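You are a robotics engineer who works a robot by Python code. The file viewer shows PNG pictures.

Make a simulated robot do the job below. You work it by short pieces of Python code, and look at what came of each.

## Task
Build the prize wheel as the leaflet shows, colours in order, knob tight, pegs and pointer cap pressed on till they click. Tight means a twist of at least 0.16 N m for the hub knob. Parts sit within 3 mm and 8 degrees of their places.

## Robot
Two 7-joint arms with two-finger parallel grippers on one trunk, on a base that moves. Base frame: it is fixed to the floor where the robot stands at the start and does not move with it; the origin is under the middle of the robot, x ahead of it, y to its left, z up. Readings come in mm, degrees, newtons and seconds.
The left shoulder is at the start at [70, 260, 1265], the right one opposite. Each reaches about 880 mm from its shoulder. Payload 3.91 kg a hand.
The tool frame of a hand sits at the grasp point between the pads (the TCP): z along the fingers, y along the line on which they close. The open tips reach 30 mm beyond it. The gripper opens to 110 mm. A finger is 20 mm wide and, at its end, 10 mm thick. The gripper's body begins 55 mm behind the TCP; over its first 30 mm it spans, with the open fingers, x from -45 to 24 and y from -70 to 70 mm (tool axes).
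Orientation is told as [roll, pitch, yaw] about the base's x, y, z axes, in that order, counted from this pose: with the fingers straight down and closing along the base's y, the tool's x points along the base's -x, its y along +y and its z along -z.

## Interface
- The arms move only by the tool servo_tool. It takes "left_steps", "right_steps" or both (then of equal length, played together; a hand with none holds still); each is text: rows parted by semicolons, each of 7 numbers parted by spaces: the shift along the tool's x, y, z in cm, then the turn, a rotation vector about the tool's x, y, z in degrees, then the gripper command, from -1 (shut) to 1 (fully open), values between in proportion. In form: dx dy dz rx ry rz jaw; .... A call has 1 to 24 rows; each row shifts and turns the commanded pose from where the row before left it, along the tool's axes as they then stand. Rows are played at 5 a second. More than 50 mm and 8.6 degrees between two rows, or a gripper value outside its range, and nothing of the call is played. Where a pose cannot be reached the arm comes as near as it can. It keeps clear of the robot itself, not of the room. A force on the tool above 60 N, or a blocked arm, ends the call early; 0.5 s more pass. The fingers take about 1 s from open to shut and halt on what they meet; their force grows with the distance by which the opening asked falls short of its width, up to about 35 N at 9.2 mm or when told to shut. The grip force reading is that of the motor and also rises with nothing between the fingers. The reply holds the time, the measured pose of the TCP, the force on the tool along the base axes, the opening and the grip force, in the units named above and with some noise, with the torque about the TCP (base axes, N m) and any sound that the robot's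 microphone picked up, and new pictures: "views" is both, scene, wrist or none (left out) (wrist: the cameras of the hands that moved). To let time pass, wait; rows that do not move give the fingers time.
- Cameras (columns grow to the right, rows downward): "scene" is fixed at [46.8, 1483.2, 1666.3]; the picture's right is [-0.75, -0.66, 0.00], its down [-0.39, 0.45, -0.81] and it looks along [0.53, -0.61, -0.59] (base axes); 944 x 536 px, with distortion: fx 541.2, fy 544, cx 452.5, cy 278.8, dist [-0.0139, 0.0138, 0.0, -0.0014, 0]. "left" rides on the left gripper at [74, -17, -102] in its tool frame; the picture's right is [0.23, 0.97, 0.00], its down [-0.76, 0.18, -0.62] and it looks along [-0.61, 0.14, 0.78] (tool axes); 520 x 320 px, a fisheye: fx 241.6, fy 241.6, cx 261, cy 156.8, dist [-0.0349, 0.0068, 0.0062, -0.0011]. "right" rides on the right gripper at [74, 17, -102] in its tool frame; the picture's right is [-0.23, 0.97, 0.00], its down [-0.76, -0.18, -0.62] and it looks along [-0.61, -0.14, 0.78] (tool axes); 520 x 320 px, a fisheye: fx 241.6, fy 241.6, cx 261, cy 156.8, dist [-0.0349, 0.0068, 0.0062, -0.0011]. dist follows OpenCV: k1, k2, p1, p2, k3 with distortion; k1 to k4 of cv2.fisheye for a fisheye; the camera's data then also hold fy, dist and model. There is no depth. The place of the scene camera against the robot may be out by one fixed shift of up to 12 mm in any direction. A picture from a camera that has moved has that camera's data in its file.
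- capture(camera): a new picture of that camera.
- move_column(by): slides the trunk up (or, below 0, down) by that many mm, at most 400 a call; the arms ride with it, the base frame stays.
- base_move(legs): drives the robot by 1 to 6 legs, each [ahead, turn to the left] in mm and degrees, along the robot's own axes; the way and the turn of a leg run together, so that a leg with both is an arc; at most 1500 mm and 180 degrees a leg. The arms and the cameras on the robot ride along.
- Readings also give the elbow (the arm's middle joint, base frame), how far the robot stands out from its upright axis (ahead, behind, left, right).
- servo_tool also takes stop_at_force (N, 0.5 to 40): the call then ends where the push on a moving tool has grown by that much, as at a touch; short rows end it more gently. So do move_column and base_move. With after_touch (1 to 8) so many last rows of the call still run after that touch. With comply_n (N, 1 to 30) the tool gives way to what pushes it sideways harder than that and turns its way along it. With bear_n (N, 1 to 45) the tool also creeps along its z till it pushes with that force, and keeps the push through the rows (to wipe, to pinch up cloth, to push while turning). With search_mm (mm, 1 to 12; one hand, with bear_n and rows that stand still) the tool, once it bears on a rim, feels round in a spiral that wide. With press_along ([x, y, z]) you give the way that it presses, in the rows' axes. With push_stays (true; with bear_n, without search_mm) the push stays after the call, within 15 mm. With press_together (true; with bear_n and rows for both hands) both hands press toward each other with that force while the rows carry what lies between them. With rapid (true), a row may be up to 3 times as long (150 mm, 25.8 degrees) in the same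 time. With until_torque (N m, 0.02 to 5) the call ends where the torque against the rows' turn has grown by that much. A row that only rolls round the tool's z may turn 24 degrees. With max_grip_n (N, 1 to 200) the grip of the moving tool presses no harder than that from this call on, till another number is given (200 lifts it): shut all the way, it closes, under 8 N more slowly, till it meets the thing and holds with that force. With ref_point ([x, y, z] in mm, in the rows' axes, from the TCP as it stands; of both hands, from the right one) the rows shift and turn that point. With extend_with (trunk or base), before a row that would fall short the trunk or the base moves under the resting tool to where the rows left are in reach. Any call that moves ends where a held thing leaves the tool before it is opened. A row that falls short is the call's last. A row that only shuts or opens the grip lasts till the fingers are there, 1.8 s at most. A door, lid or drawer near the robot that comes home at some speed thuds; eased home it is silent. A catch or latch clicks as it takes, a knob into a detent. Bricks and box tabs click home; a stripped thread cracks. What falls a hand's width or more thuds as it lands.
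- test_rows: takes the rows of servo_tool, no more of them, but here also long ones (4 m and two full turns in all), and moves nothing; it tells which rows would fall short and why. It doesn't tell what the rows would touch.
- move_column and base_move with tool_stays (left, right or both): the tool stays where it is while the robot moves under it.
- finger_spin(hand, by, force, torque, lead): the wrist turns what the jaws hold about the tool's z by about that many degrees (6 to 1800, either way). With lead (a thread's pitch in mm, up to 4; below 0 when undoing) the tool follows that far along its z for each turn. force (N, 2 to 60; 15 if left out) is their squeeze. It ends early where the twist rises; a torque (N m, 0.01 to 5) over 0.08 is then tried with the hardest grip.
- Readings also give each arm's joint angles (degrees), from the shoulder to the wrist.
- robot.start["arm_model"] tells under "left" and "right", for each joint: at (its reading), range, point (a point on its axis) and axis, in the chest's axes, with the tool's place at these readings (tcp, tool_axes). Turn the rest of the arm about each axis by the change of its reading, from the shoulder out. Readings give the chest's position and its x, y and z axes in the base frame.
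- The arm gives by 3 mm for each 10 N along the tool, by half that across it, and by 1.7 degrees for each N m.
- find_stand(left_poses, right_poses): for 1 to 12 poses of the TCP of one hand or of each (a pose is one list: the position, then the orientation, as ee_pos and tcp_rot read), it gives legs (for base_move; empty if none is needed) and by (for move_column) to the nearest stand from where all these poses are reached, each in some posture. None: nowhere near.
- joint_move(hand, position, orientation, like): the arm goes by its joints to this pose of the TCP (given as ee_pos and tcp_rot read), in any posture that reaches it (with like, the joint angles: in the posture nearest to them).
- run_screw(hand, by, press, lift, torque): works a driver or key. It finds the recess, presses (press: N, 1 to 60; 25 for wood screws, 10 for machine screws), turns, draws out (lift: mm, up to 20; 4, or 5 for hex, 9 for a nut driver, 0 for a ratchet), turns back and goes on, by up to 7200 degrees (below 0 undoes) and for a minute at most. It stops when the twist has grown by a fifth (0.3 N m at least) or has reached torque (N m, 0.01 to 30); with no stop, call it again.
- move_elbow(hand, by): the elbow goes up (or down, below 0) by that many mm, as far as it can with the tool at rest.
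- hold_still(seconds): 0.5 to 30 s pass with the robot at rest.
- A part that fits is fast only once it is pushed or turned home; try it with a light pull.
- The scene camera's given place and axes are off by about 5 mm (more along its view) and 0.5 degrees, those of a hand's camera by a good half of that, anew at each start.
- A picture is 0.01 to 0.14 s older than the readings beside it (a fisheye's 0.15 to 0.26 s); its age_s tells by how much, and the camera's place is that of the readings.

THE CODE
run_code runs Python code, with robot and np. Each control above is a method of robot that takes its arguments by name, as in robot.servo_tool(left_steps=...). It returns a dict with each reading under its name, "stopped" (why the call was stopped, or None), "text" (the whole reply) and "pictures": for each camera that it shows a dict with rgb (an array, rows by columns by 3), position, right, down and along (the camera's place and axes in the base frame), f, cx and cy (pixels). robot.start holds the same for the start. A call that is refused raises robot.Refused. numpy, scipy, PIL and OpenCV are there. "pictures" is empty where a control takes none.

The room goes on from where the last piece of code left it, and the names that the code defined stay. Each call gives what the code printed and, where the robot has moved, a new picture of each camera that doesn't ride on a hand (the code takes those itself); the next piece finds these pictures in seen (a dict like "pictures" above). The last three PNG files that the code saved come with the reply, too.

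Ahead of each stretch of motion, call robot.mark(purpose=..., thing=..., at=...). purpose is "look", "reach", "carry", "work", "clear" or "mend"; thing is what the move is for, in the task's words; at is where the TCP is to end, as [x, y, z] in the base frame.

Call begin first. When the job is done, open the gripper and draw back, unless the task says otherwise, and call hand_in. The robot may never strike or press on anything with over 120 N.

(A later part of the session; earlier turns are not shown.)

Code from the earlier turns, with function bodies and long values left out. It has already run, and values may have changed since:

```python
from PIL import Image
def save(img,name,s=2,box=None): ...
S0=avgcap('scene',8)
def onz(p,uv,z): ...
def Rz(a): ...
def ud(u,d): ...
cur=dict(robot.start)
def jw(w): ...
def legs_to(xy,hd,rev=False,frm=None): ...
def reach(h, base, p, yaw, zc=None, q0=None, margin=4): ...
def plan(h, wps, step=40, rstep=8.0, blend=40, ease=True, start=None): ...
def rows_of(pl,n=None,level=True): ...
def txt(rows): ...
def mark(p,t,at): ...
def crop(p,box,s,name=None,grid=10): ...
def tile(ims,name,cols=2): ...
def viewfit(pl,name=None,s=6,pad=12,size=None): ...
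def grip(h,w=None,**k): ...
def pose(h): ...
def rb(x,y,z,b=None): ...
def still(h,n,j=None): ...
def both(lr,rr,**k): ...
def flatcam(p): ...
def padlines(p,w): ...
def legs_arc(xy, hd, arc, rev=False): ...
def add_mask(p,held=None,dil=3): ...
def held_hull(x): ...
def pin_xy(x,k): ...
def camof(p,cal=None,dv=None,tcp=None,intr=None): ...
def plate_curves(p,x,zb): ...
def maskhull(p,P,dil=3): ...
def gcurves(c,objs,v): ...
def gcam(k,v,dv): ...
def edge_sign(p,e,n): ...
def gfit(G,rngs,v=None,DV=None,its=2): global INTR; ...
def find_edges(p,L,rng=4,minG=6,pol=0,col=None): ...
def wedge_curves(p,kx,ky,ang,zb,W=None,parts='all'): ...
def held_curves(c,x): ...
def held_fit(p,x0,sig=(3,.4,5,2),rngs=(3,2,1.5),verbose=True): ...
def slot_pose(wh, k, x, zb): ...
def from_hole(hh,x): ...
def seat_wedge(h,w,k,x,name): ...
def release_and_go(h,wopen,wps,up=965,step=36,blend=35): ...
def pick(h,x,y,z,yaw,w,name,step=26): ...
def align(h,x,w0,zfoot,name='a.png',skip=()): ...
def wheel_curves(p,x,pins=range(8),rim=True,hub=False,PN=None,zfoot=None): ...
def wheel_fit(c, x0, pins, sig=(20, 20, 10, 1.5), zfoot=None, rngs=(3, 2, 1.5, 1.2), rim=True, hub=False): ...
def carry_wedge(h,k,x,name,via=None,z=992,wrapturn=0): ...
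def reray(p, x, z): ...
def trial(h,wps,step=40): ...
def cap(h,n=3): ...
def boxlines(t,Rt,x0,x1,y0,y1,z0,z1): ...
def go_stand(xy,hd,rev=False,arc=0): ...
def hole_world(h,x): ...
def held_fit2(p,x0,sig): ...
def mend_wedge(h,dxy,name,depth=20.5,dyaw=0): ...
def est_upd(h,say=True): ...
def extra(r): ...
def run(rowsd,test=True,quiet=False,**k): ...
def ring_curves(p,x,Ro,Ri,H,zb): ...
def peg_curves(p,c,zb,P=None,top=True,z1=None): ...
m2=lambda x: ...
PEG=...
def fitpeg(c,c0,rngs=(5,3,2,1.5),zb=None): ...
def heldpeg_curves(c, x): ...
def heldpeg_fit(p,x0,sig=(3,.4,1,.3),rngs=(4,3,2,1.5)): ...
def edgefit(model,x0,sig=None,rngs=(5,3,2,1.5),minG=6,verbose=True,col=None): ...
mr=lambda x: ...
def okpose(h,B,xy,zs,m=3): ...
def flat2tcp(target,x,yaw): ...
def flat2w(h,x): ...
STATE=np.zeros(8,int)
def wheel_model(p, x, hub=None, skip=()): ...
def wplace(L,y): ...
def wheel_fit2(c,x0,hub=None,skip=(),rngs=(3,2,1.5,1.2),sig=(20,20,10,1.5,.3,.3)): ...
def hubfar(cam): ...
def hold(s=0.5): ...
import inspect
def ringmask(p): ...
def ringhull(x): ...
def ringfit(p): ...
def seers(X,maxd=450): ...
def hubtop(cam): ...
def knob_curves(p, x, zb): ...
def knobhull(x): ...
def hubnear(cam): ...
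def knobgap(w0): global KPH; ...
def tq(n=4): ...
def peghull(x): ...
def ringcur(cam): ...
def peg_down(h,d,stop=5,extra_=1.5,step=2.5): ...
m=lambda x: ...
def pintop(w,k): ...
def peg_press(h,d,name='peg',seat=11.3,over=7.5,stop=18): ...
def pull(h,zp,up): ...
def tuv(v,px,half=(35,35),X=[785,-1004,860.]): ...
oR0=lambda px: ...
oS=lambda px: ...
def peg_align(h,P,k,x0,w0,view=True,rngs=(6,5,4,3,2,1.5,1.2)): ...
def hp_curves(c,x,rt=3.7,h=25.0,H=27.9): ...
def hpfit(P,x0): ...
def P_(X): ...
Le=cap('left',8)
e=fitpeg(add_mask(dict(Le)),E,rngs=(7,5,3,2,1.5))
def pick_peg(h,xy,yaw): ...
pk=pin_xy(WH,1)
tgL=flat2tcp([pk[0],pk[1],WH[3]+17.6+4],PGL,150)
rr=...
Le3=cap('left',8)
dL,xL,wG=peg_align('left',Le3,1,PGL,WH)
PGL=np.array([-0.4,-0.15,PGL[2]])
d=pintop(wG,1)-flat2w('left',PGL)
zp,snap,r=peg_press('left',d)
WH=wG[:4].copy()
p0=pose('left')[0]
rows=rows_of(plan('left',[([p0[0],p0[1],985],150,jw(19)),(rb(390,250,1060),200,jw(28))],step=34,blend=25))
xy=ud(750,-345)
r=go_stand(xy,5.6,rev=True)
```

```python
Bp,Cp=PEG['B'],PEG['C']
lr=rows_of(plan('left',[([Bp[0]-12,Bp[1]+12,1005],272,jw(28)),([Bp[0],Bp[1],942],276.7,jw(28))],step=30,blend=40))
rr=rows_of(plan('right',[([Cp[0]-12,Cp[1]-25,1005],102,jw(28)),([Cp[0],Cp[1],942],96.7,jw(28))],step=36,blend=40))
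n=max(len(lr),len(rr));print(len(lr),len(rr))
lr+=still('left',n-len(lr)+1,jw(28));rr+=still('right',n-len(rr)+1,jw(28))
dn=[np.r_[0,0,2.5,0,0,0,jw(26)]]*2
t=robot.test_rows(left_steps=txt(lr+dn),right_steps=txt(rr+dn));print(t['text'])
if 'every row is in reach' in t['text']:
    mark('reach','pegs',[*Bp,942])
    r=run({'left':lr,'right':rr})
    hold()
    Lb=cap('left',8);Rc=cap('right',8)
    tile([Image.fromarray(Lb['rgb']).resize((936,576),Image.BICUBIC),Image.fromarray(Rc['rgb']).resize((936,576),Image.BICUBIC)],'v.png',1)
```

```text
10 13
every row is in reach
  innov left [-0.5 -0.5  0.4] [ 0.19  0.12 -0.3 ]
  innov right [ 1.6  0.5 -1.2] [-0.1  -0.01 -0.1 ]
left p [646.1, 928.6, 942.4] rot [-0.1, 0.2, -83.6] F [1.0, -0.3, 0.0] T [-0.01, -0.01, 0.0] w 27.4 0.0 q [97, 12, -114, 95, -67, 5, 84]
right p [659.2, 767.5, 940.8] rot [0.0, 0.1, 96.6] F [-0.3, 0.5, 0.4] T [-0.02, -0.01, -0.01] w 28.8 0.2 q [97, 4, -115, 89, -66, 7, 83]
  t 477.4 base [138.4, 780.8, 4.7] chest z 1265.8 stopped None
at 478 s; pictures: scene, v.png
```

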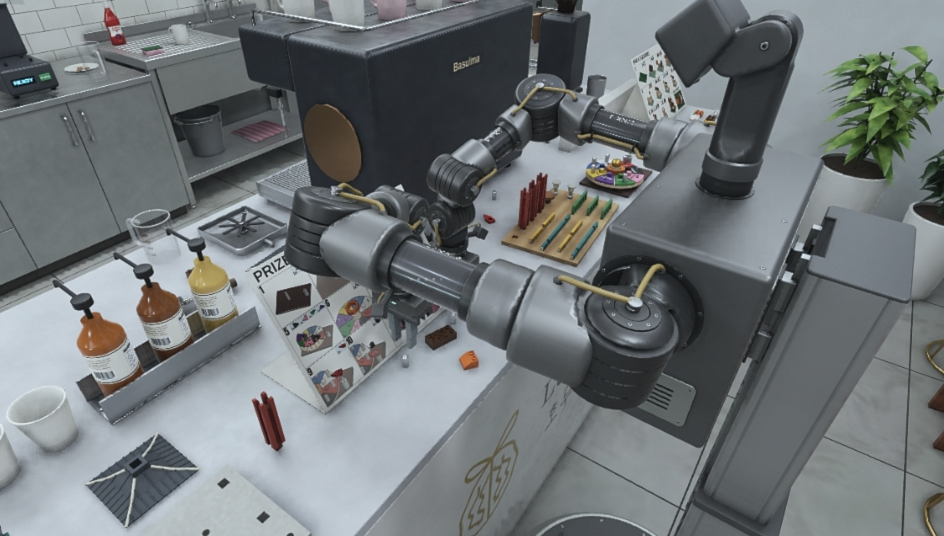

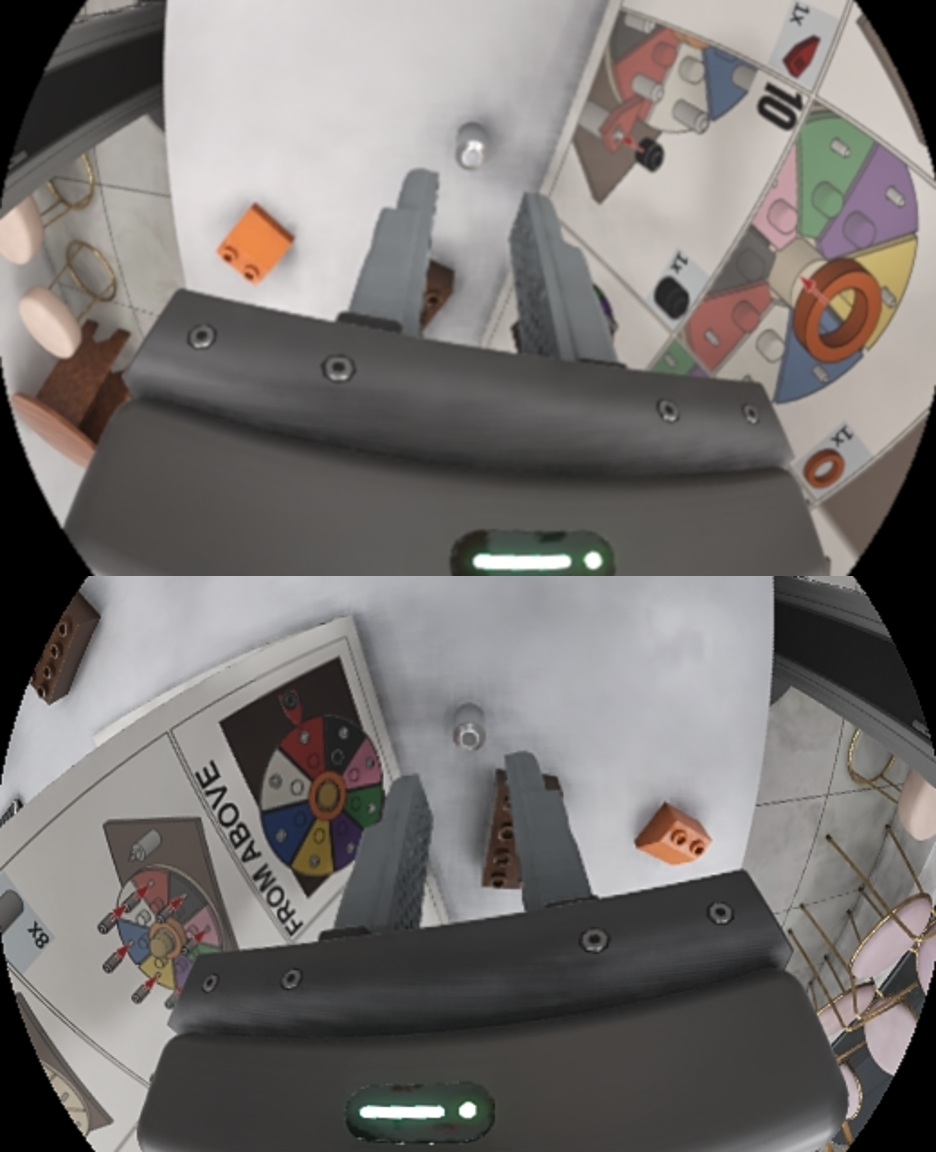

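```python
b=fitpeg(add_mask(dict(Lb)),onz(Lb,(472/1.8,155/1.8),876)[0][:2]);c_=fitpeg(add_mask(dict(Rc)),onz(Rc,(469/1.8,(738-576)/1.8),876)[0][:2])
print('leaflet edge L',[onz(Lb,(u/1.8,v/1.8),848)[0].round() for u,v in [(607,2),(572,100),(540,185),(482,340)]])
print('leaflet edge R',[onz(Rc,(u/1.8,(v-576)/1.8),848)[0].round() for u,v in [(352,616),(378,700),(448,920)]])
print('brick near corner',onz(Rc,(497/1.8,(769-576)/1.8),848))
tile([crop(Lb,(305,0,400,120),7,grid=0),crop(Rc,(105,30,225,190),5.25,grid=0)],'v.png',2)
```

```text
fit [644.32 931.05] n 56 med|res| 0.32 px
fit [657.46 763.7 ] n 63 med|res| 0.33 px
leaflet edge L [array([ 676., 1015.,  848.]), array([681., 965., 848.]), array([685., 918., 848.]), array([697., 806., 848.])]
leaflet edge R [array([703., 706., 848.]), array([699., 750., 848.]), array([686., 900., 848.])]
brick near corner [[646.36 793.86 848.  ]]
at 478 s; pictures: v.png
```

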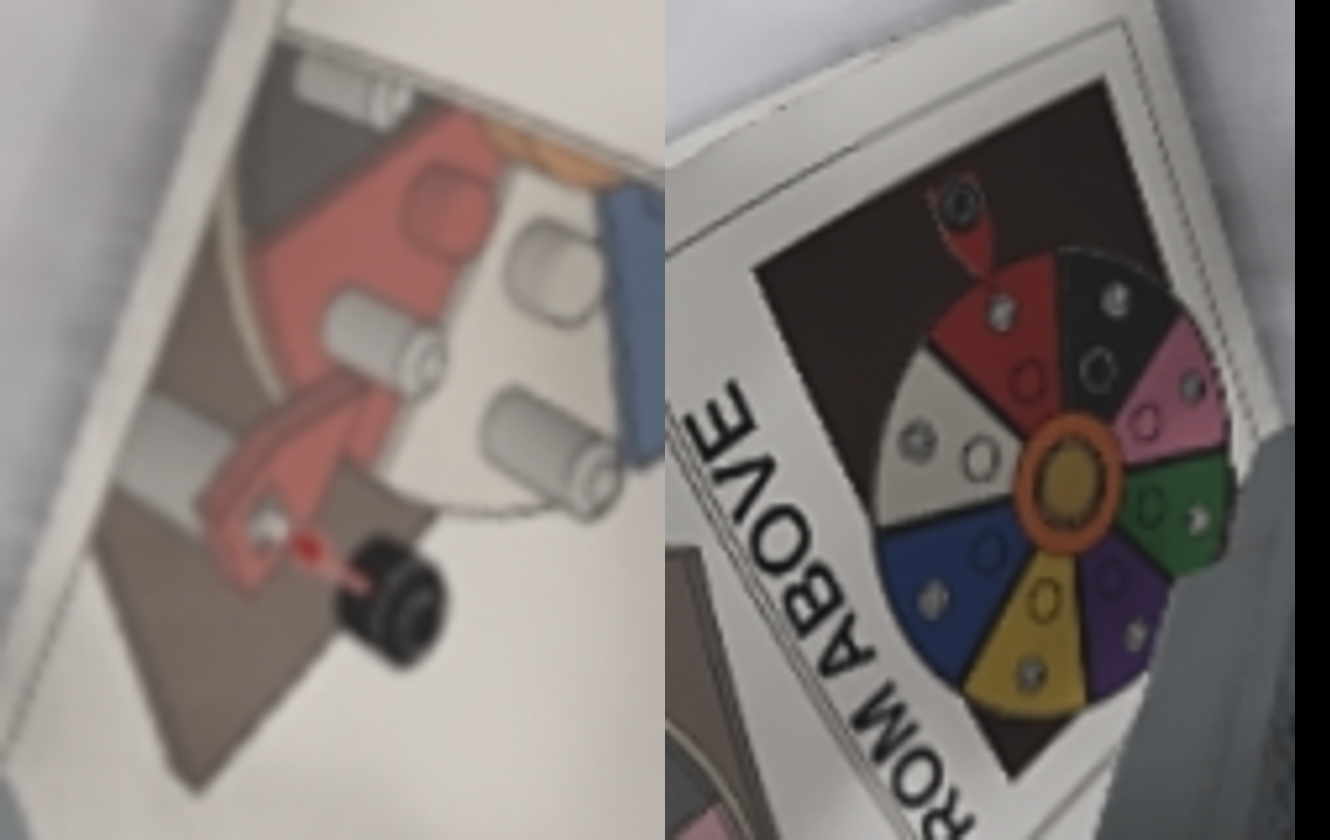

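```python
mark('reach','pegs',[b[0],b[1],892.5])
lr=rows_of(plan('left',[([b[0],b[1],892.5],276.4,jw(26))],step=18))
rr=rows_of(plan('right',[([c_[0],c_[1],892.5],96.6,jw(26))],step=18))
r=both(lr,rr)
assert np.linalg.norm(cur['left_contact_force'])<4 and np.linalg.norm(cur['right_contact_force'])<4
r=run({'left':[np.r_[np.zeros(6),-1]],'right':[np.r_[np.zeros(6),-1]]},test=False)
hold()
Lb2=cap('left',8);Rc2=cap('right',8)
out={}
for h,P,xy,yaw,nm in (('left',Lb2,b,276.4,'v2.png'),('right',Rc2,c_,96.6,'v3.png')):
    zb=848-(pose(h)[0][2]+cur[h+'_ee_pos'][2])/2
    x0=Rz(-yaw-180)@np.r_[np.array(xy[:2])-pose(h)[0][:2],0]
    x,cv=hpfit(P,[x0[0],-0.2 if h=='left' else 0.2,zb]);viewfit(cv,nm,size=450);print(h,x,'from the standing fit',x0);out[h]=x
PGL,PGR=out['left'],out['right']
```

```text
innov left [ 0.9 -0.9  1.1] [-0.1  -0.01  0.1 ]
  innov right [-0.9 -0.5  0.7] [ 0.  -0.   0.1]
left p [645.2, 930.2, 893.6] rot [0.0, -0.1, -83.5] F [-0.8, -0.6, 0.5] T [0.01, -0.01, 0.02] w 26.6 0.0 q [91, 12, -116, 92, -64, 1, 81]
right p [656.6, 763.2, 893.2] rot [0.0, 0.0, 96.7] F [-0.6, -0.1, -0.4] T [-0.02, -0.02, -0.02] w 26.5 0.1 q [92, 4, -117, 87, -63, 3, 81]
  t 479.1 base [138.4, 780.8, 4.7] chest z 1265.8 stopped None
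  innov left [ 0.8 -0.6  0.6] [-0.07 -0.01  0.07]
  innov right [-0.4 -0.4  0.4] [ 0.   -0.   -0.03]
left p [645.4, 930.2, 893.4] rot [0.0, -0.1, -83.5] F [0.2, -0.4, -0.1] T [-0.02, 0.01, 0.02] w 12.8 34.8 q [91, 12, -116, 92, -64, 1, 81]
right p [656.8, 763.1, 893.1] rot [0.0, 0.0, 96.6] F [0.7, 0.3, 0.4] T [0.01, -0.02, 0.0] w 12.4 35.3 q [92, 4, -117, 87, -63, 3, 81]
  t 479.7 base [138.4, 780.8, 4.7] chest z 1265.8 stopped None
fit [ 0.7  -0.56] n 39 med|res| 0.37 px
left [  0.7   -0.56 -45.2 ] from the standing fit [0.49 0.45 0.  ]
fit [-0.75  0.55] n 41 med|res| 0.30 px
right [ -0.75   0.55 -44.97] from the standing fit [-0.24  0.42  0.  ]
at 480 s; pictures: scene, v2.png, v3.png
```

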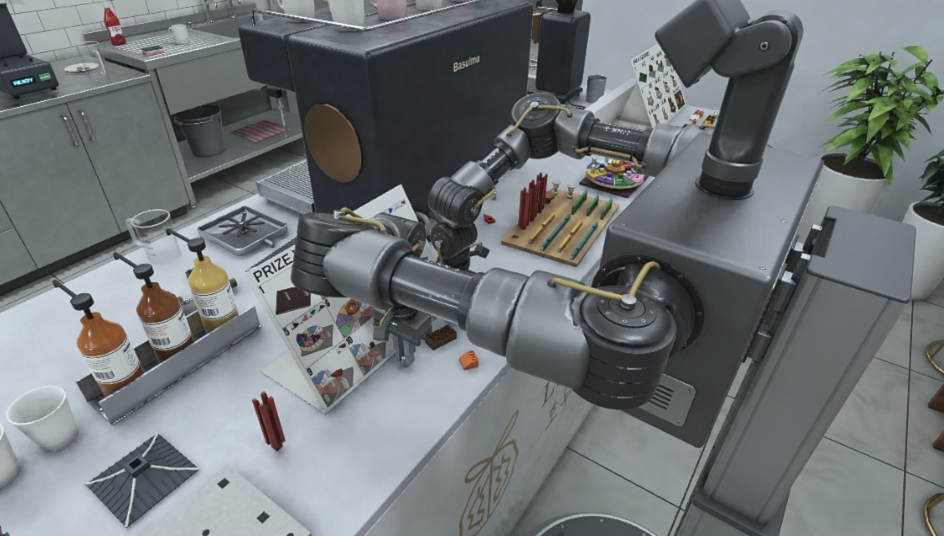

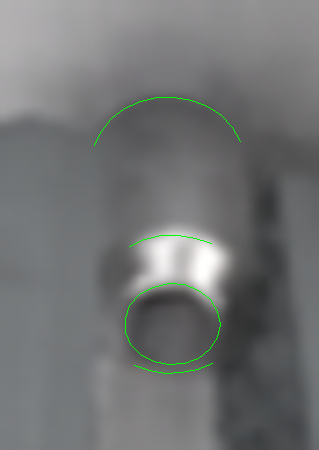

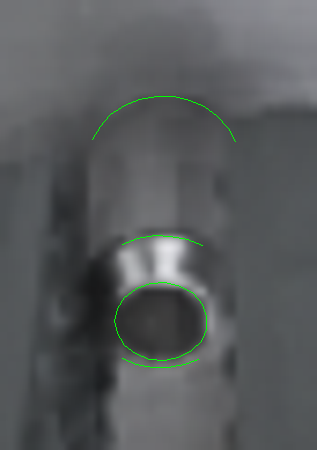

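```python
POST=np.array([729,-245.]);PTR=np.array([878,350.]);CAP=np.array([659.3,-352.])
def chk(B):
    out=[]
    for h,nm,xy,zs in [('left','p2',pin_xy(WH,2),(925,1000)),('left','p4',pin_xy(WH,4),(925,1000)),('left','D',PEG['D'],(890,990)),('left','ptr',PTR,(880,1030)),('left','post',POST,(935,1000)),('right','p5',pin_xy(WH,5),(925,1000)),('right','p4',pin_xy(WH,4),(925,1000)),('right','cap',CAP,(882,1000)),('right','post',POST,(940,1000))]:
        rs=[reach(h,B,[xy[0],xy[1],z],185,margin=5) for z in zs]
        out.append('%s.%s %s r%d j2=%d'%(h[0],nm,'ok' if all(r_[0] for r_ in rs) else 'NO',rs[0][1],min(r_[4][1] for r_ in rs)))
    print(np.round(B,0),'; '.join(out))
for u0,hd in [(-20,-20),(-50,-20),(-50,-15),(-80,-15),(-50,-25),(-100,-20)]:
    xy=ud(u0,-338);chk([xy[0],xy[1],hd])
```

```text
[221.   0. -20.] l.p2 ok r430 j2=17; l.p4 ok r440 j2=2; l.D ok r571 j2=39; l.ptr ok r519 j2=59; l.post ok r585 j2=-16; r.p5 ok r480 j2=0; r.p4 ok r466 j2=-6; r.cap ok r469 j2=20; r.post ok r532 j2=2
[224. -30. -20.] l.p2 ok r410 j2=22; l.p4 ok r415 j2=6; l.D ok r569 j2=42; l.ptr ok r524 j2=61; l.post ok r559 j2=-10; r.p5 ok r484 j2=-4; r.p4 ok r474 j2=-10; r.cap ok r462 j2=17; r.post ok r531 j2=-1
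[224. -30. -15.] l.p2 ok r433 j2=15; l.p4 ok r437 j2=1; l.D ok r588 j2=32; l.ptr ok r540 j2=53; l.post ok r582 j2=-18; r.p5 ok r461 j2=2; r.p4 ok r452 j2=-4; r.cap ok r439 j2=24; r.post ok r508 j2=6
[226. -60. -15.] l.p2 ok r415 j2=20; l.p4 ok r413 j2=5; l.D ok r588 j2=35; l.ptr ok r546 j2=55; l.post ok r557 j2=-12; r.p5 ok r467 j2=-2; r.p4 ok r462 j2=-9; r.cap ok r433 j2=21; r.post ok r509 j2=3
[224. -30. -25.] l.p2 ok r386 j2=28; l.p4 ok r392 j2=12; l.D ok r552 j2=51; l.ptr ok r511 j2=70; l.post ok r536 j2=-2; r.p5 ok r505 j2=-10; r.p4 ok r494 j2=-16; r.cap ok r485 j2=10; r.post ok r554 j2=-8
[228. -79. -20.] l.p2 ok r379 j2=29; l.p4 ok r374 j2=13; l.D ok r571 j2=47; l.ptr ok r537 j2=65; l.post ok r518 j2=-1; r.p5 ok r494 j2=-11; r.p4 ok r489 j2=-17; r.cap ok r454 j2=12; r.post ok r534 j2=-6
at 480 s; pictures: none, as the robot has not moved
```

```python
mark('carry','pegs',[642,-128,950])
pl_,pr_=pose('left')[0],pose('right')[0]
lr=rows_of(plan('left',[([pl_[0],pl_[1],950],276.4,None),(rb(400,230,1060),276.4,None)],step=30,blend=30))
rr=rows_of(plan('right',[([pr_[0],pr_[1],950],96.6,None),(rb(400,-230,1060),140,None)],step=36,blend=30))
r=both(lr,rr,quiet=True)
xy=ud(-55,-338)
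r=go_stand(xy,-20)
print(r['stopped'],xy)
```

```text
innov left [ 2.2  1.4 -0.4] [-0.11  0.09 -0.  ]
  innov right [ 2.2  1.8 -0.4] [-0.28 -0.02 -0.1 ]
  innov left [ 1.  -0.1 -1.3] [ 0.18  0.   -0.1 ]
  innov right [ 2.8  1.2 -0.9] [-0.01  0.06 -0.17]
left p [411.5, 404.2, 1058.6] rot [-0.2, 0.0, -172.4] F [0.2, 0.2, 0.3] T [0.0, 0.03, 0.03] w 12.8 34.9 q [116, 35, -113, 134, -70, 10, 98]
right p [-44.0, 357.3, 1059.0] rot [0.1, 0.1, 51.1] F [-0.4, -0.5, -0.2] T [0.01, 0.0, 0.01] w 12.4 35.1 q [117, 34, -114, 134, -69, 10, 52]
  t 486.9 base [139.6, 778.6, -84.0] chest z 1265.3 stopped None
[[150.0, -0.1], [668.0, 0.0], [0.0, 64.1]]
  innov left [4.  0.8 0.9] [-0.05 -0.18  0.03]
  innov right [ 4.8 -0.4 -0.7] [-0.09 -0.12 -0.01]
left p [676.1, 55.9, 1059.8] rot [0.1, 0.0, -109.3] F [0.0, -0.9, -0.4] T [0.01, -0.01, 0.0] w 12.8 34.8 q [116, 35, -113, 134, -70, 10, 98]
right p [512.0, -373.0, 1058.5] rot [0.0, 0.2, 114.2] F [0.9, 0.3, -0.5] T [-0.01, 0.01, -0.04] w 12.4 35.1 q [117, 34, -114, 134, -69, 10, 52]
  t 494.4 base [215.2, -17.0, -21.0] chest z 1265.0 stopped None
None [224.11 -34.64]
at 494 s; pictures: scene
```

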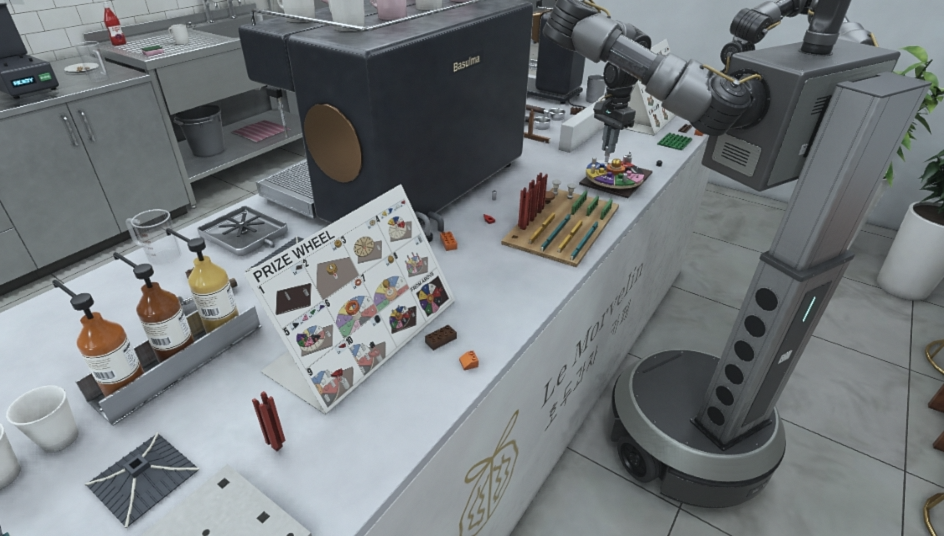

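```python
chk(cur['robot x, y, heading'])
hold()
Lw=cap('left',8)
Q=add_mask(dict(Lw),peghull(PGL))
wf=wheel_fit2(Q,WH,None,rngs=(6,5,4,3,2,1.5))
viewfit(wf[1],'v.png',size=800);save(Lw['rgb'],'v2.png',s=2)
```

```text
[215. -17. -21.] l.p2 ok r419 j2=21; l.p4 ok r425 j2=6; l.D ok r573 j2=41; l.ptr ok r526 j2=61; l.post ok r570 j2=-11; r.p5 ok r493 j2=-4; r.p4 ok r481 j2=-10; r.cap ok r477 j2=16; r.post ok r543 j2=-2
fit [ 717.09 -123.19    3.53  883.1     0.01    0.05] n 101 med|res| 0.18 px
at 495 s; pictures: scene, v.png, v2.png
```

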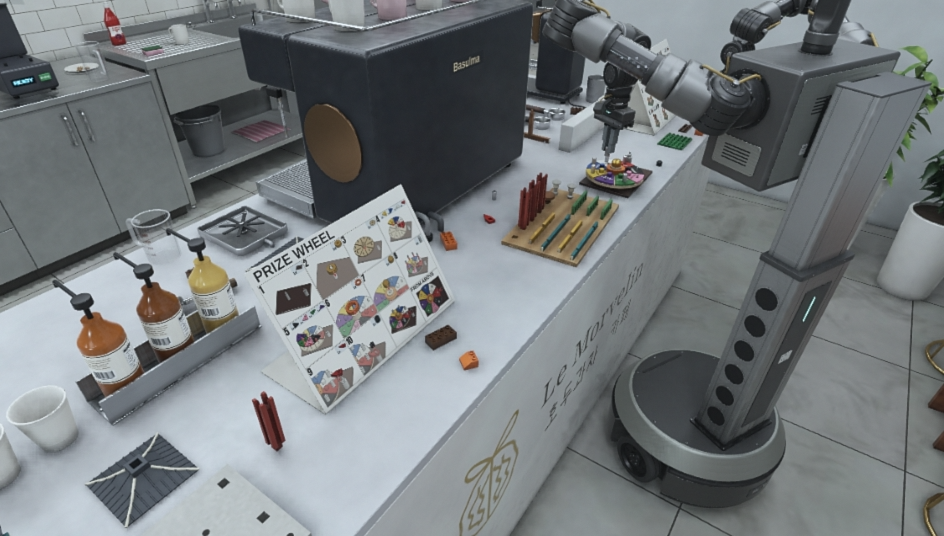

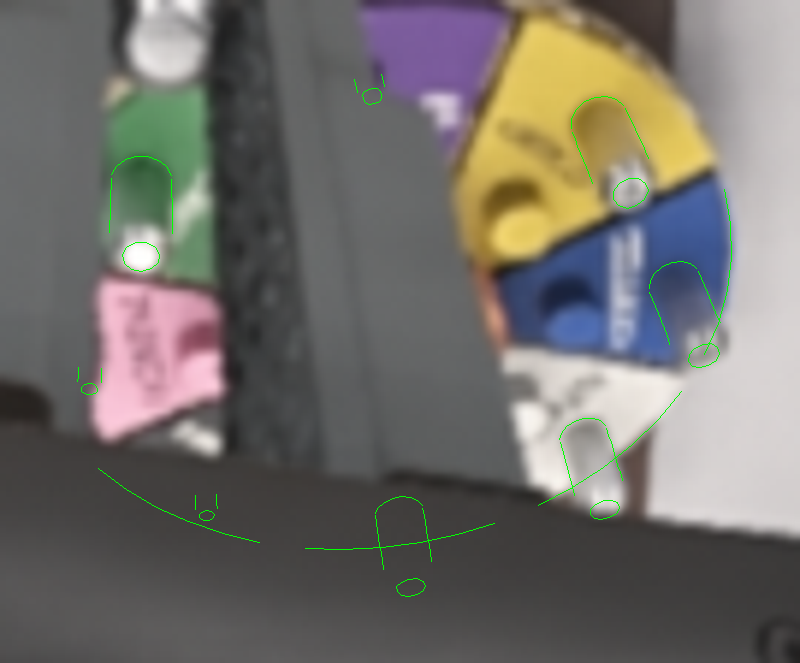

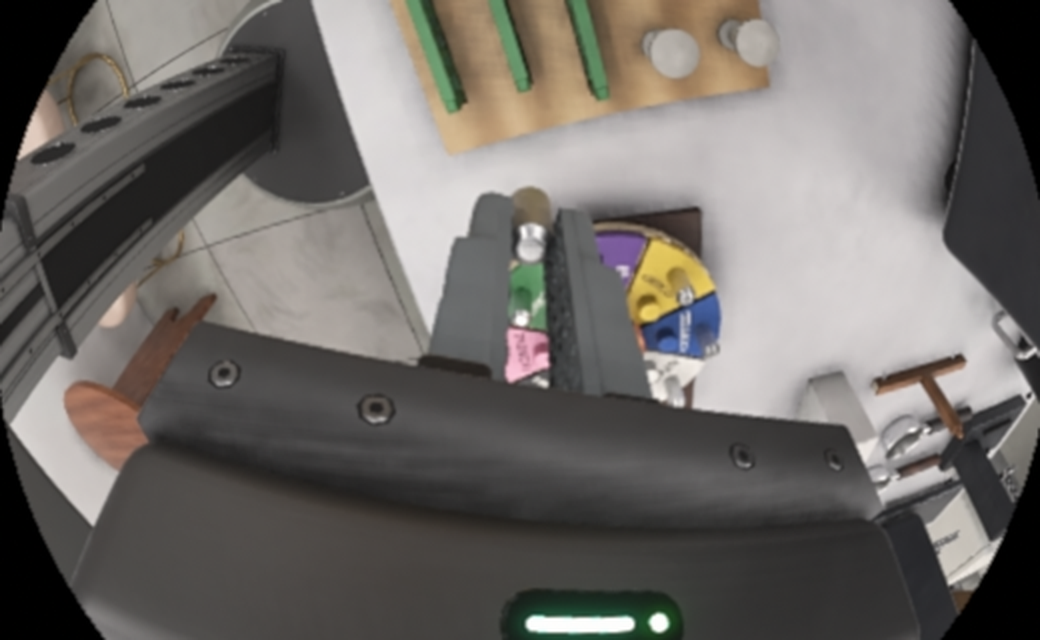

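```python
WH=wf[0][:4].copy()
xl,cv=hpfit(Lw,PGL);viewfit(cv,'v3.png',size=450);PGL=np.r_[(xl[:2]+PGL[:2])/2,PGL[2]]
pk=pin_xy(WH,4);tgL=flat2tcp([pk[0],pk[1],WH[3]+17.6+4],PGL,262);print(tgL)
rr=rows_of(plan('left',[([tgL[0]+3,tgL[1]+12,1005],261,None),(tgL,262,None)],step=32,blend=35))
mark('carry','peg',tgL)
r=run({'left':rr+still('left',1)})
hold()
Lb3=cap('left',8)
dL,xL,wG=peg_align('left',Lb3,4,PGL,WH)
```

```text
fit [ 0.8  -0.31] n 41 med|res| 0.21 px
[ 639.7  -128.62  949.9 ]
  innov left [3.  0.3 2. ] [-0.09  0.11 -0.  ]
left p [642.7, -128.3, 951.9] rot [-0.1, -0.1, -98.0] F [0.3, 0.4, -0.2] T [0.0, 0.01, -0.02] w 12.8 35.3 q [100, 4, -114, 109, -65, 2, 116]
  t 497.1 base [215.2, -17.0, -21.1] chest z 1264.3 stopped None
fit [ 0.77 -0.35] n 42 med|res| 0.24 px
fit [ 717.8  -121.7     3.87  883.58   -0.05   -0.19] n 191 med|res| 0.21 px
pin top [ 640.92 -126.88  900.93] peg underside [ 641.64 -127.77  905.72] diff [-0.73  0.89 -4.79]
at 498 s; pictures: scene, v3.png, v.png, v2.png
```

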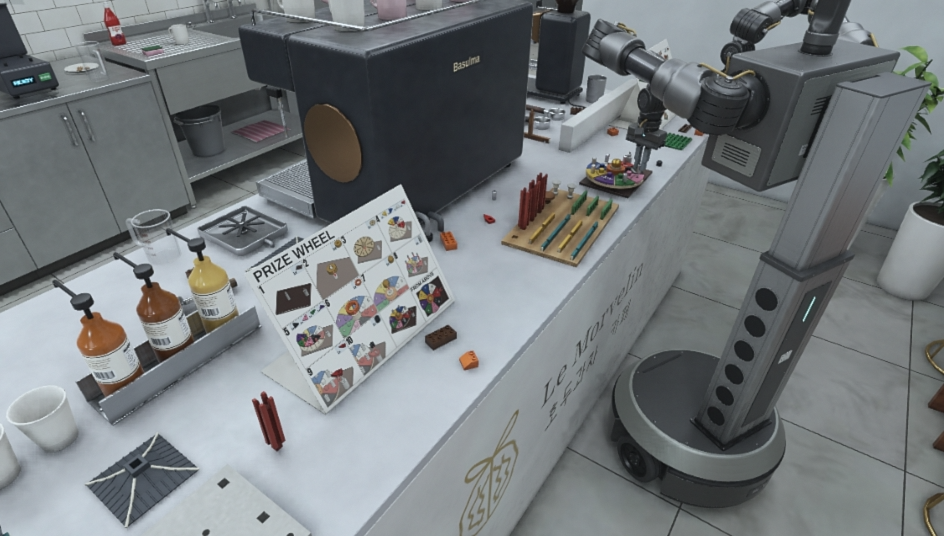

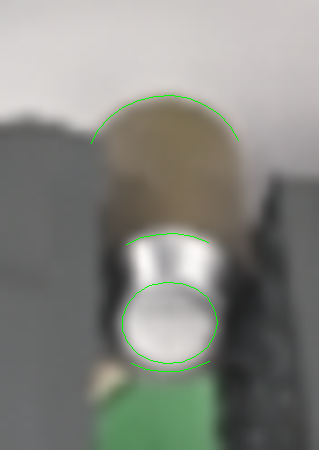

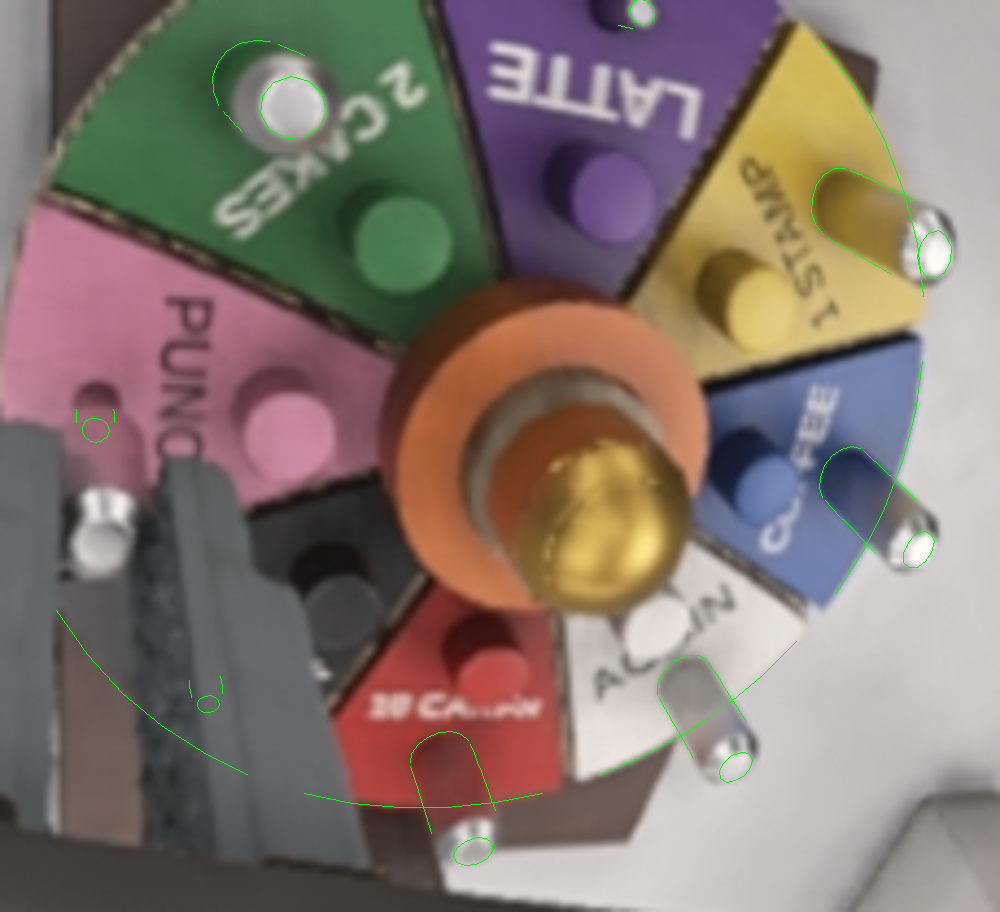

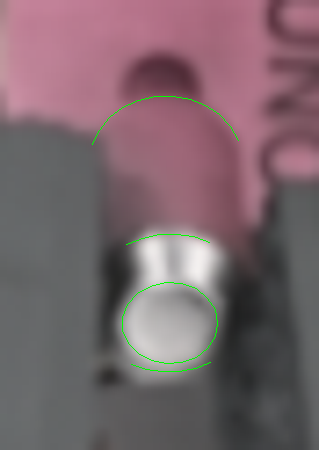

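```python
PGL=np.array([0.6,-0.33,PGL[2]])
d=pintop(wG,4)-flat2w('left',PGL);print(d)
zp,snap,r=peg_press('left',d)
assert snap and not r['stopped']
pull('left',zp,10.0)
assert cur['left_mean force'][2]<-0.9
STATE[4]=1;WH=wG[:4].copy()
tile([crop(Le,(0,40,160,290),4.2),crop(S0,(390,130,540,250),6)],'v.png',2)
print(seers([1015,250,870],600)); print(seers([878,350,850],700))
```

```text
[-0.68  1.05 -4.79]
  innov left [-0.8 -0.2  0. ] [-0.23 -0.17  0.  ]
left p [639.8, -127.6, 941.9] rot [0.2, -0.2, -98.0] F [0.7, -0.3, 2.1] T [0.03, -0.02, -0.03] w 12.8 34.9 q [99, 5, -114, 109, -65, 0, 116]
  t 500.1 base [215.2, -17.0, -21.1] chest z 1264.1 stopped stopped in row 10 (left hand): the force on the tool changed by as much as was asked; the commanded pose now lies on the row's line, as far along as the tool got
on by 5.3 of 11.3 no sound
Traceback (most recent call last):
  File "code161", line 4, in <module>
    assert snap and not r['stopped']
           ^^^^^^^^^^^^^^^^^^^^^^^^^
AssertionError
at 500 s; pictures: scene
```

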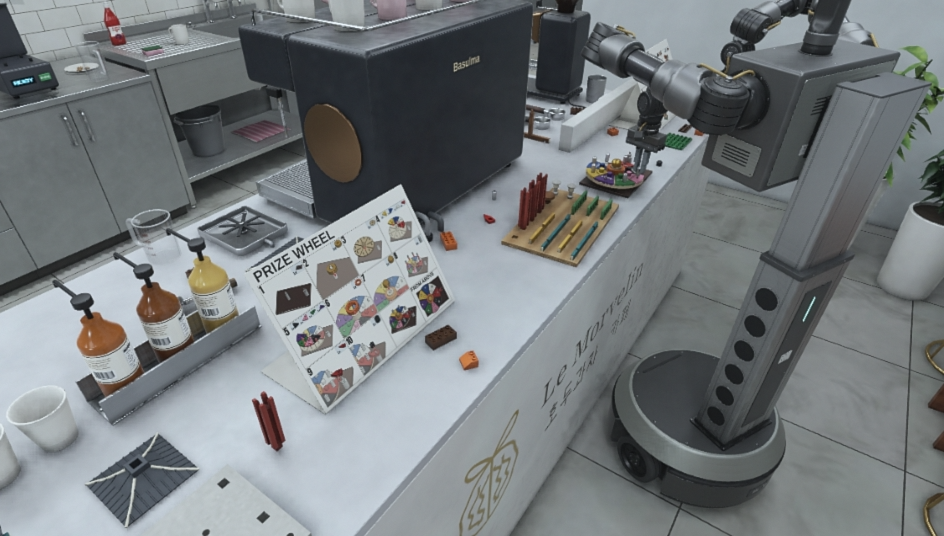

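```python
hold()
Lb4=cap('left',8)
xp,cv=hpfit(Lb4,PGL);viewfit(cv,'v2.png',size=450)
Q=add_mask(dict(Lb4),peghull(xp))
wf=wheel_fit2(Q,wG[:4],None,rngs=(5,4,3,2,1.5,1.2),sig=(20,20,10,3,3,3));viewfit(wf[1],'v.png',size=1000)
pt=pintop(wf[0],4);print(pt,flat2w('left',xp),pt-flat2w('left',xp),cur['left_mean force'],cur['left_ee_pos'],pose('left')[0])
```

```text
fit [ 0.89 -0.28] n 38 med|res| 0.25 px
fit [ 718.02 -122.54    3.69  882.7     0.54   -1.64] n 185 med|res| 0.17 px
[ 640.71 -127.65  898.04] [ 640.61 -126.68  896.7 ] [ 0.1  -0.97  1.34] [0.82, -0.35, 3.12] [639.6, -127.3, 941.9] [ 640.17 -127.47  941.9 ]
at 501 s; pictures: scene, v2.png, v.png
```

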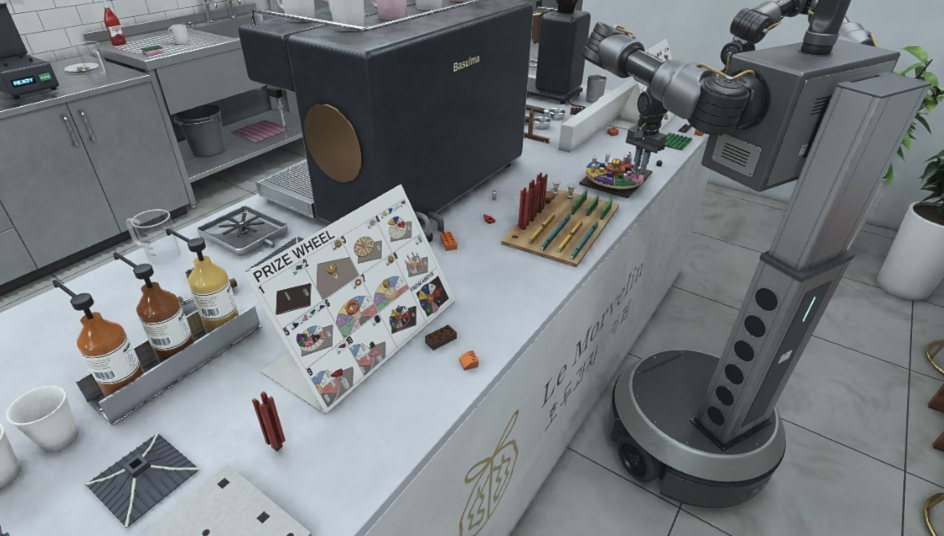

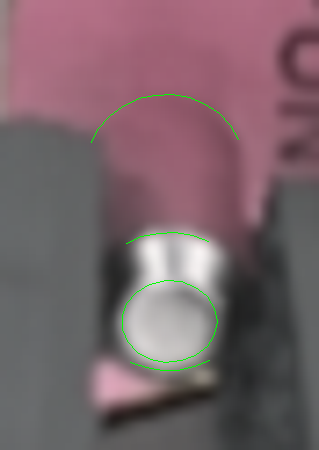

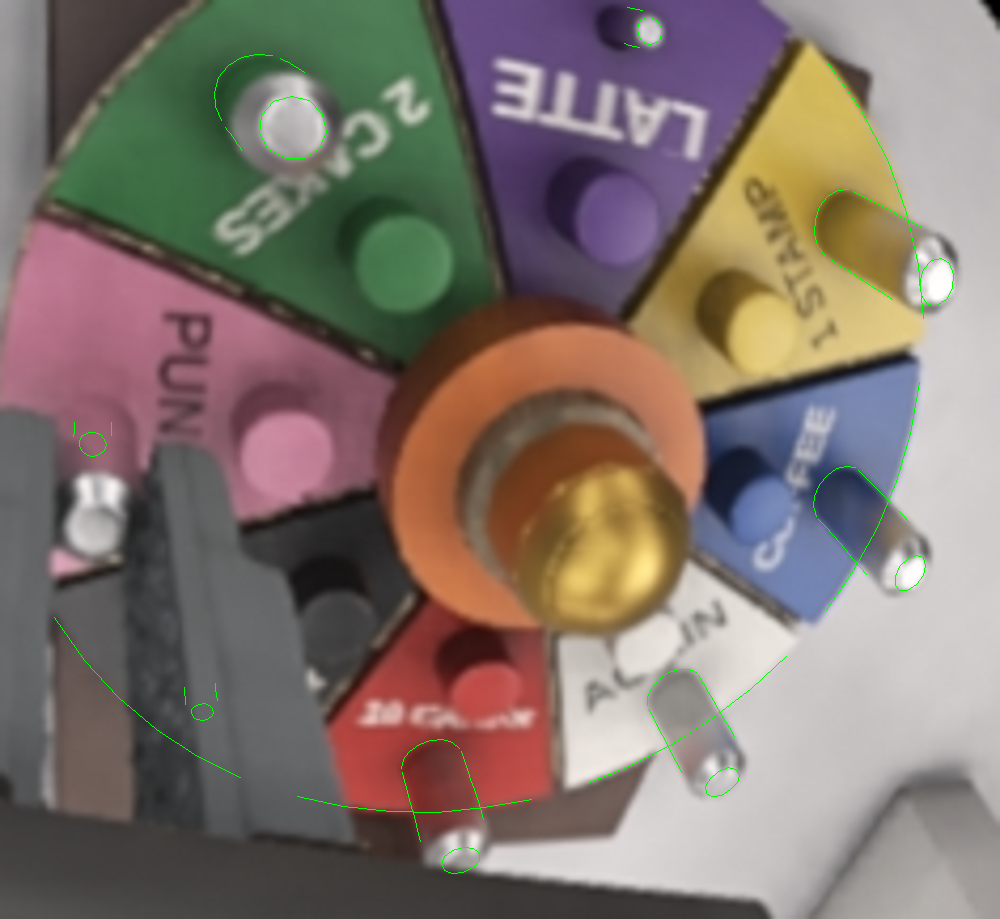

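```python
p0=pose('left')[0]
mark('mend','peg',p0+[0.2,-1.2,7])
rows=rows_of(plan('left',[(p0+[0,0,6],None,None),(p0+[0.2,-1.2,7],None,None)],step=3.5,blend=0.01,ease=False))
r=run({'left':rows+still('left',1)})
hold()
Lb5=cap('left',8)
dL,xL,wG=peg_align('left',Lb5,4,PGL,wG,rngs=(4,3,2,1.5,1.2))
```

```text
innov left [-0.5  1.5 -0.1] [-0.09  0.11 -0.  ]
left p [639.9, -127.2, 948.8] rot [-0.1, -0.1, -98.0] F [-0.1, 0.4, -0.6] T [0.01, 0.02, 0.01] w 12.8 35.0 q [99, 4, -114, 109, -65, 2, 116]
  t 501.8 base [215.2, -17.0, -21.1] chest z 1264.2 stopped None
fit [ 0.68 -0.37] n 39 med|res| 0.30 px
fit [ 718.43 -123.15    3.18  883.49   -0.16   -0.09] n 192 med|res| 0.20 px
pin top [ 641.52 -127.38  900.98] peg underside [ 640.66 -127.56  903.66] diff [ 0.86  0.19 -2.68]
at 502 s; pictures: scene, v.png, v2.png
```

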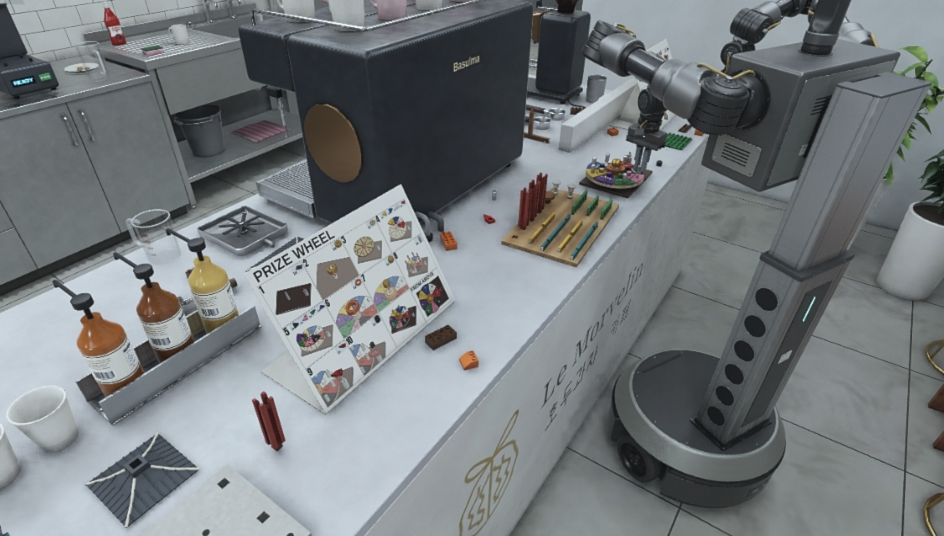

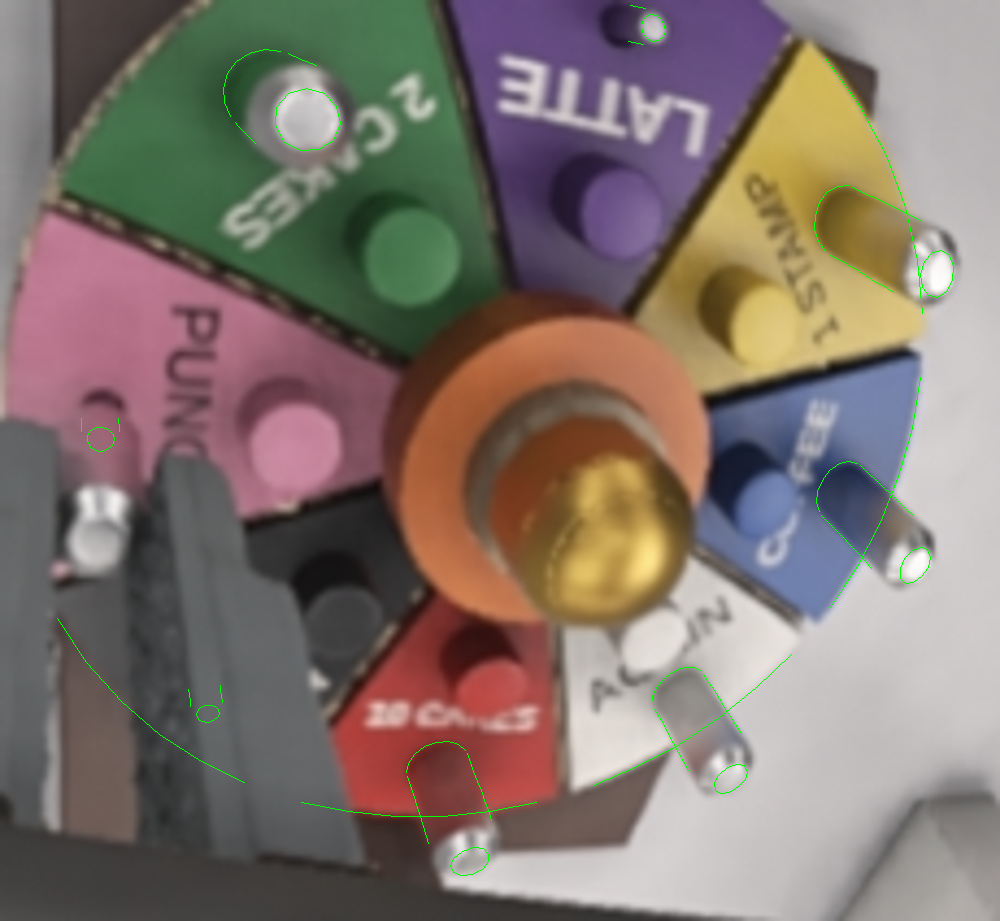

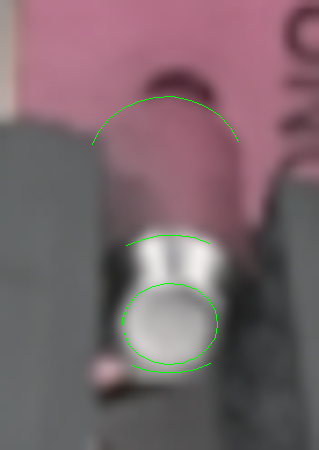

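```python
d=np.array([0.8,-0.1,dL[2]-0.5])
zp,snap,r=peg_press('left',d)
assert snap and not r['stopped']
pull('left',zp,10.0)
assert cur['left_mean force'][2]<-0.9
STATE[4]=1;WH=wG[:4].copy()
tile([crop(Le,(0,40,160,290),3.0),crop(S0,(390,130,540,250),6)],'v.png',2)
print(seers([1015,250,870],600)); print(seers([878,350,850],700))
```

```text
> heard: snap
  innov left [1.2 0.1 5. ] [-0.14 -0.28  0.  ]
left p [642.2, -128.2, 931.9] rot [0.3, -0.1, -98.0] F [0.9, 0.0, 13.0] T [0.03, -0.11, -0.03] w 12.8 35.2 q [97, 4, -115, 108, -65, -1, 115]
  t 505.6 base [215.2, -17.0, -21.1] chest z 1264.4 stopped None
on by 13.6 of 11.3 SNAP
  innov left [-0.7  0.1 -2.2] [ 0.04  0.14 -0.  ]
pull: on by 9.7 mean force [0.67, -0.14, -2.52] None
[(414, 'Lj', [69.0, 61.0]), (414, 'cLj', [69.0, 61.0]), (453, 'Le', [53.0, 204.0]), (459, 'Lf', [180.0, 194.0]), (460, 'Rd', [74.0, 102.0]), (460, 'cLf', [180.0, 194.0]), (487, 'Lg3', [26.0, 182.0]), (506, 'Ra', [287.0, 180.0]), (506, 'cRa', [286.0, 179.0]), (532, 'Rs', [209.0, 312.0]), (549, 'Rr', [210.0, 288.0]), (568, 'Rg', [226.0, 303.0]), (578, 'Rk6', [326.0, 287.0]), (579, 'Rk5', [324.0, 288.0]), (581, 'Lh', [237.0, 285.0]), (587, 'Rf', [227.0, 281.0])]
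[(255, 'Ls', [35.0, 114.0]), (294, 'Lr', [72.0, 87.0]), (294, 'cLr', [72.0, 87.0]), (389, 'Lo2', [101.0, 19.0]), (401, 'Rd', [161.0, 116.0]), (409, 'Lj', [143.0, 126.0]), (410, 'cLj', [143.0, 125.0]), (412, 'Lf', [267.0, 166.0]), (413, 'cLf', [268.0, 166.0]), (459, 'Ra', [340.0, 116.0]), (459, 'cRa', [339.0, 115.0]), (557, 'Lg3', [84.0, 233.0]), (559, 'Q3', [11.0, 167.0]), (559, 'Rg5', [11.0, 167.0]), (560, 'Q2', [12.0, 166.0]), (560, 'Rf4', [12.0, 166.0]), (560, 'Rg4', [12.0, 166.0]), (575, 'Le', [96.0, 248.0]), (584, 'Li', [311.0, 308.0]), (592, 'cRk', [31.0, 113.0]), (595, 'Rg', [299.0, 298.0]), (595, 'Rk6', [394.0, 260.0]), (597, 'Rk5', [393.0, 261.0]), (609, 'Lh', [308.0, 278.0]), (615, 'Rf', [297.0, 277.0]), (615, 'Rs', [276.0, 315.0]), (618, 'A1', [351.0, 281.0]), (632, 'Rr', [274.0, 294.0]), (635, 'cLa', [96.0, 137.0]), (640, 'La', [98.0, 139.0])]
at 507 s; pictures: scene, v.png
```

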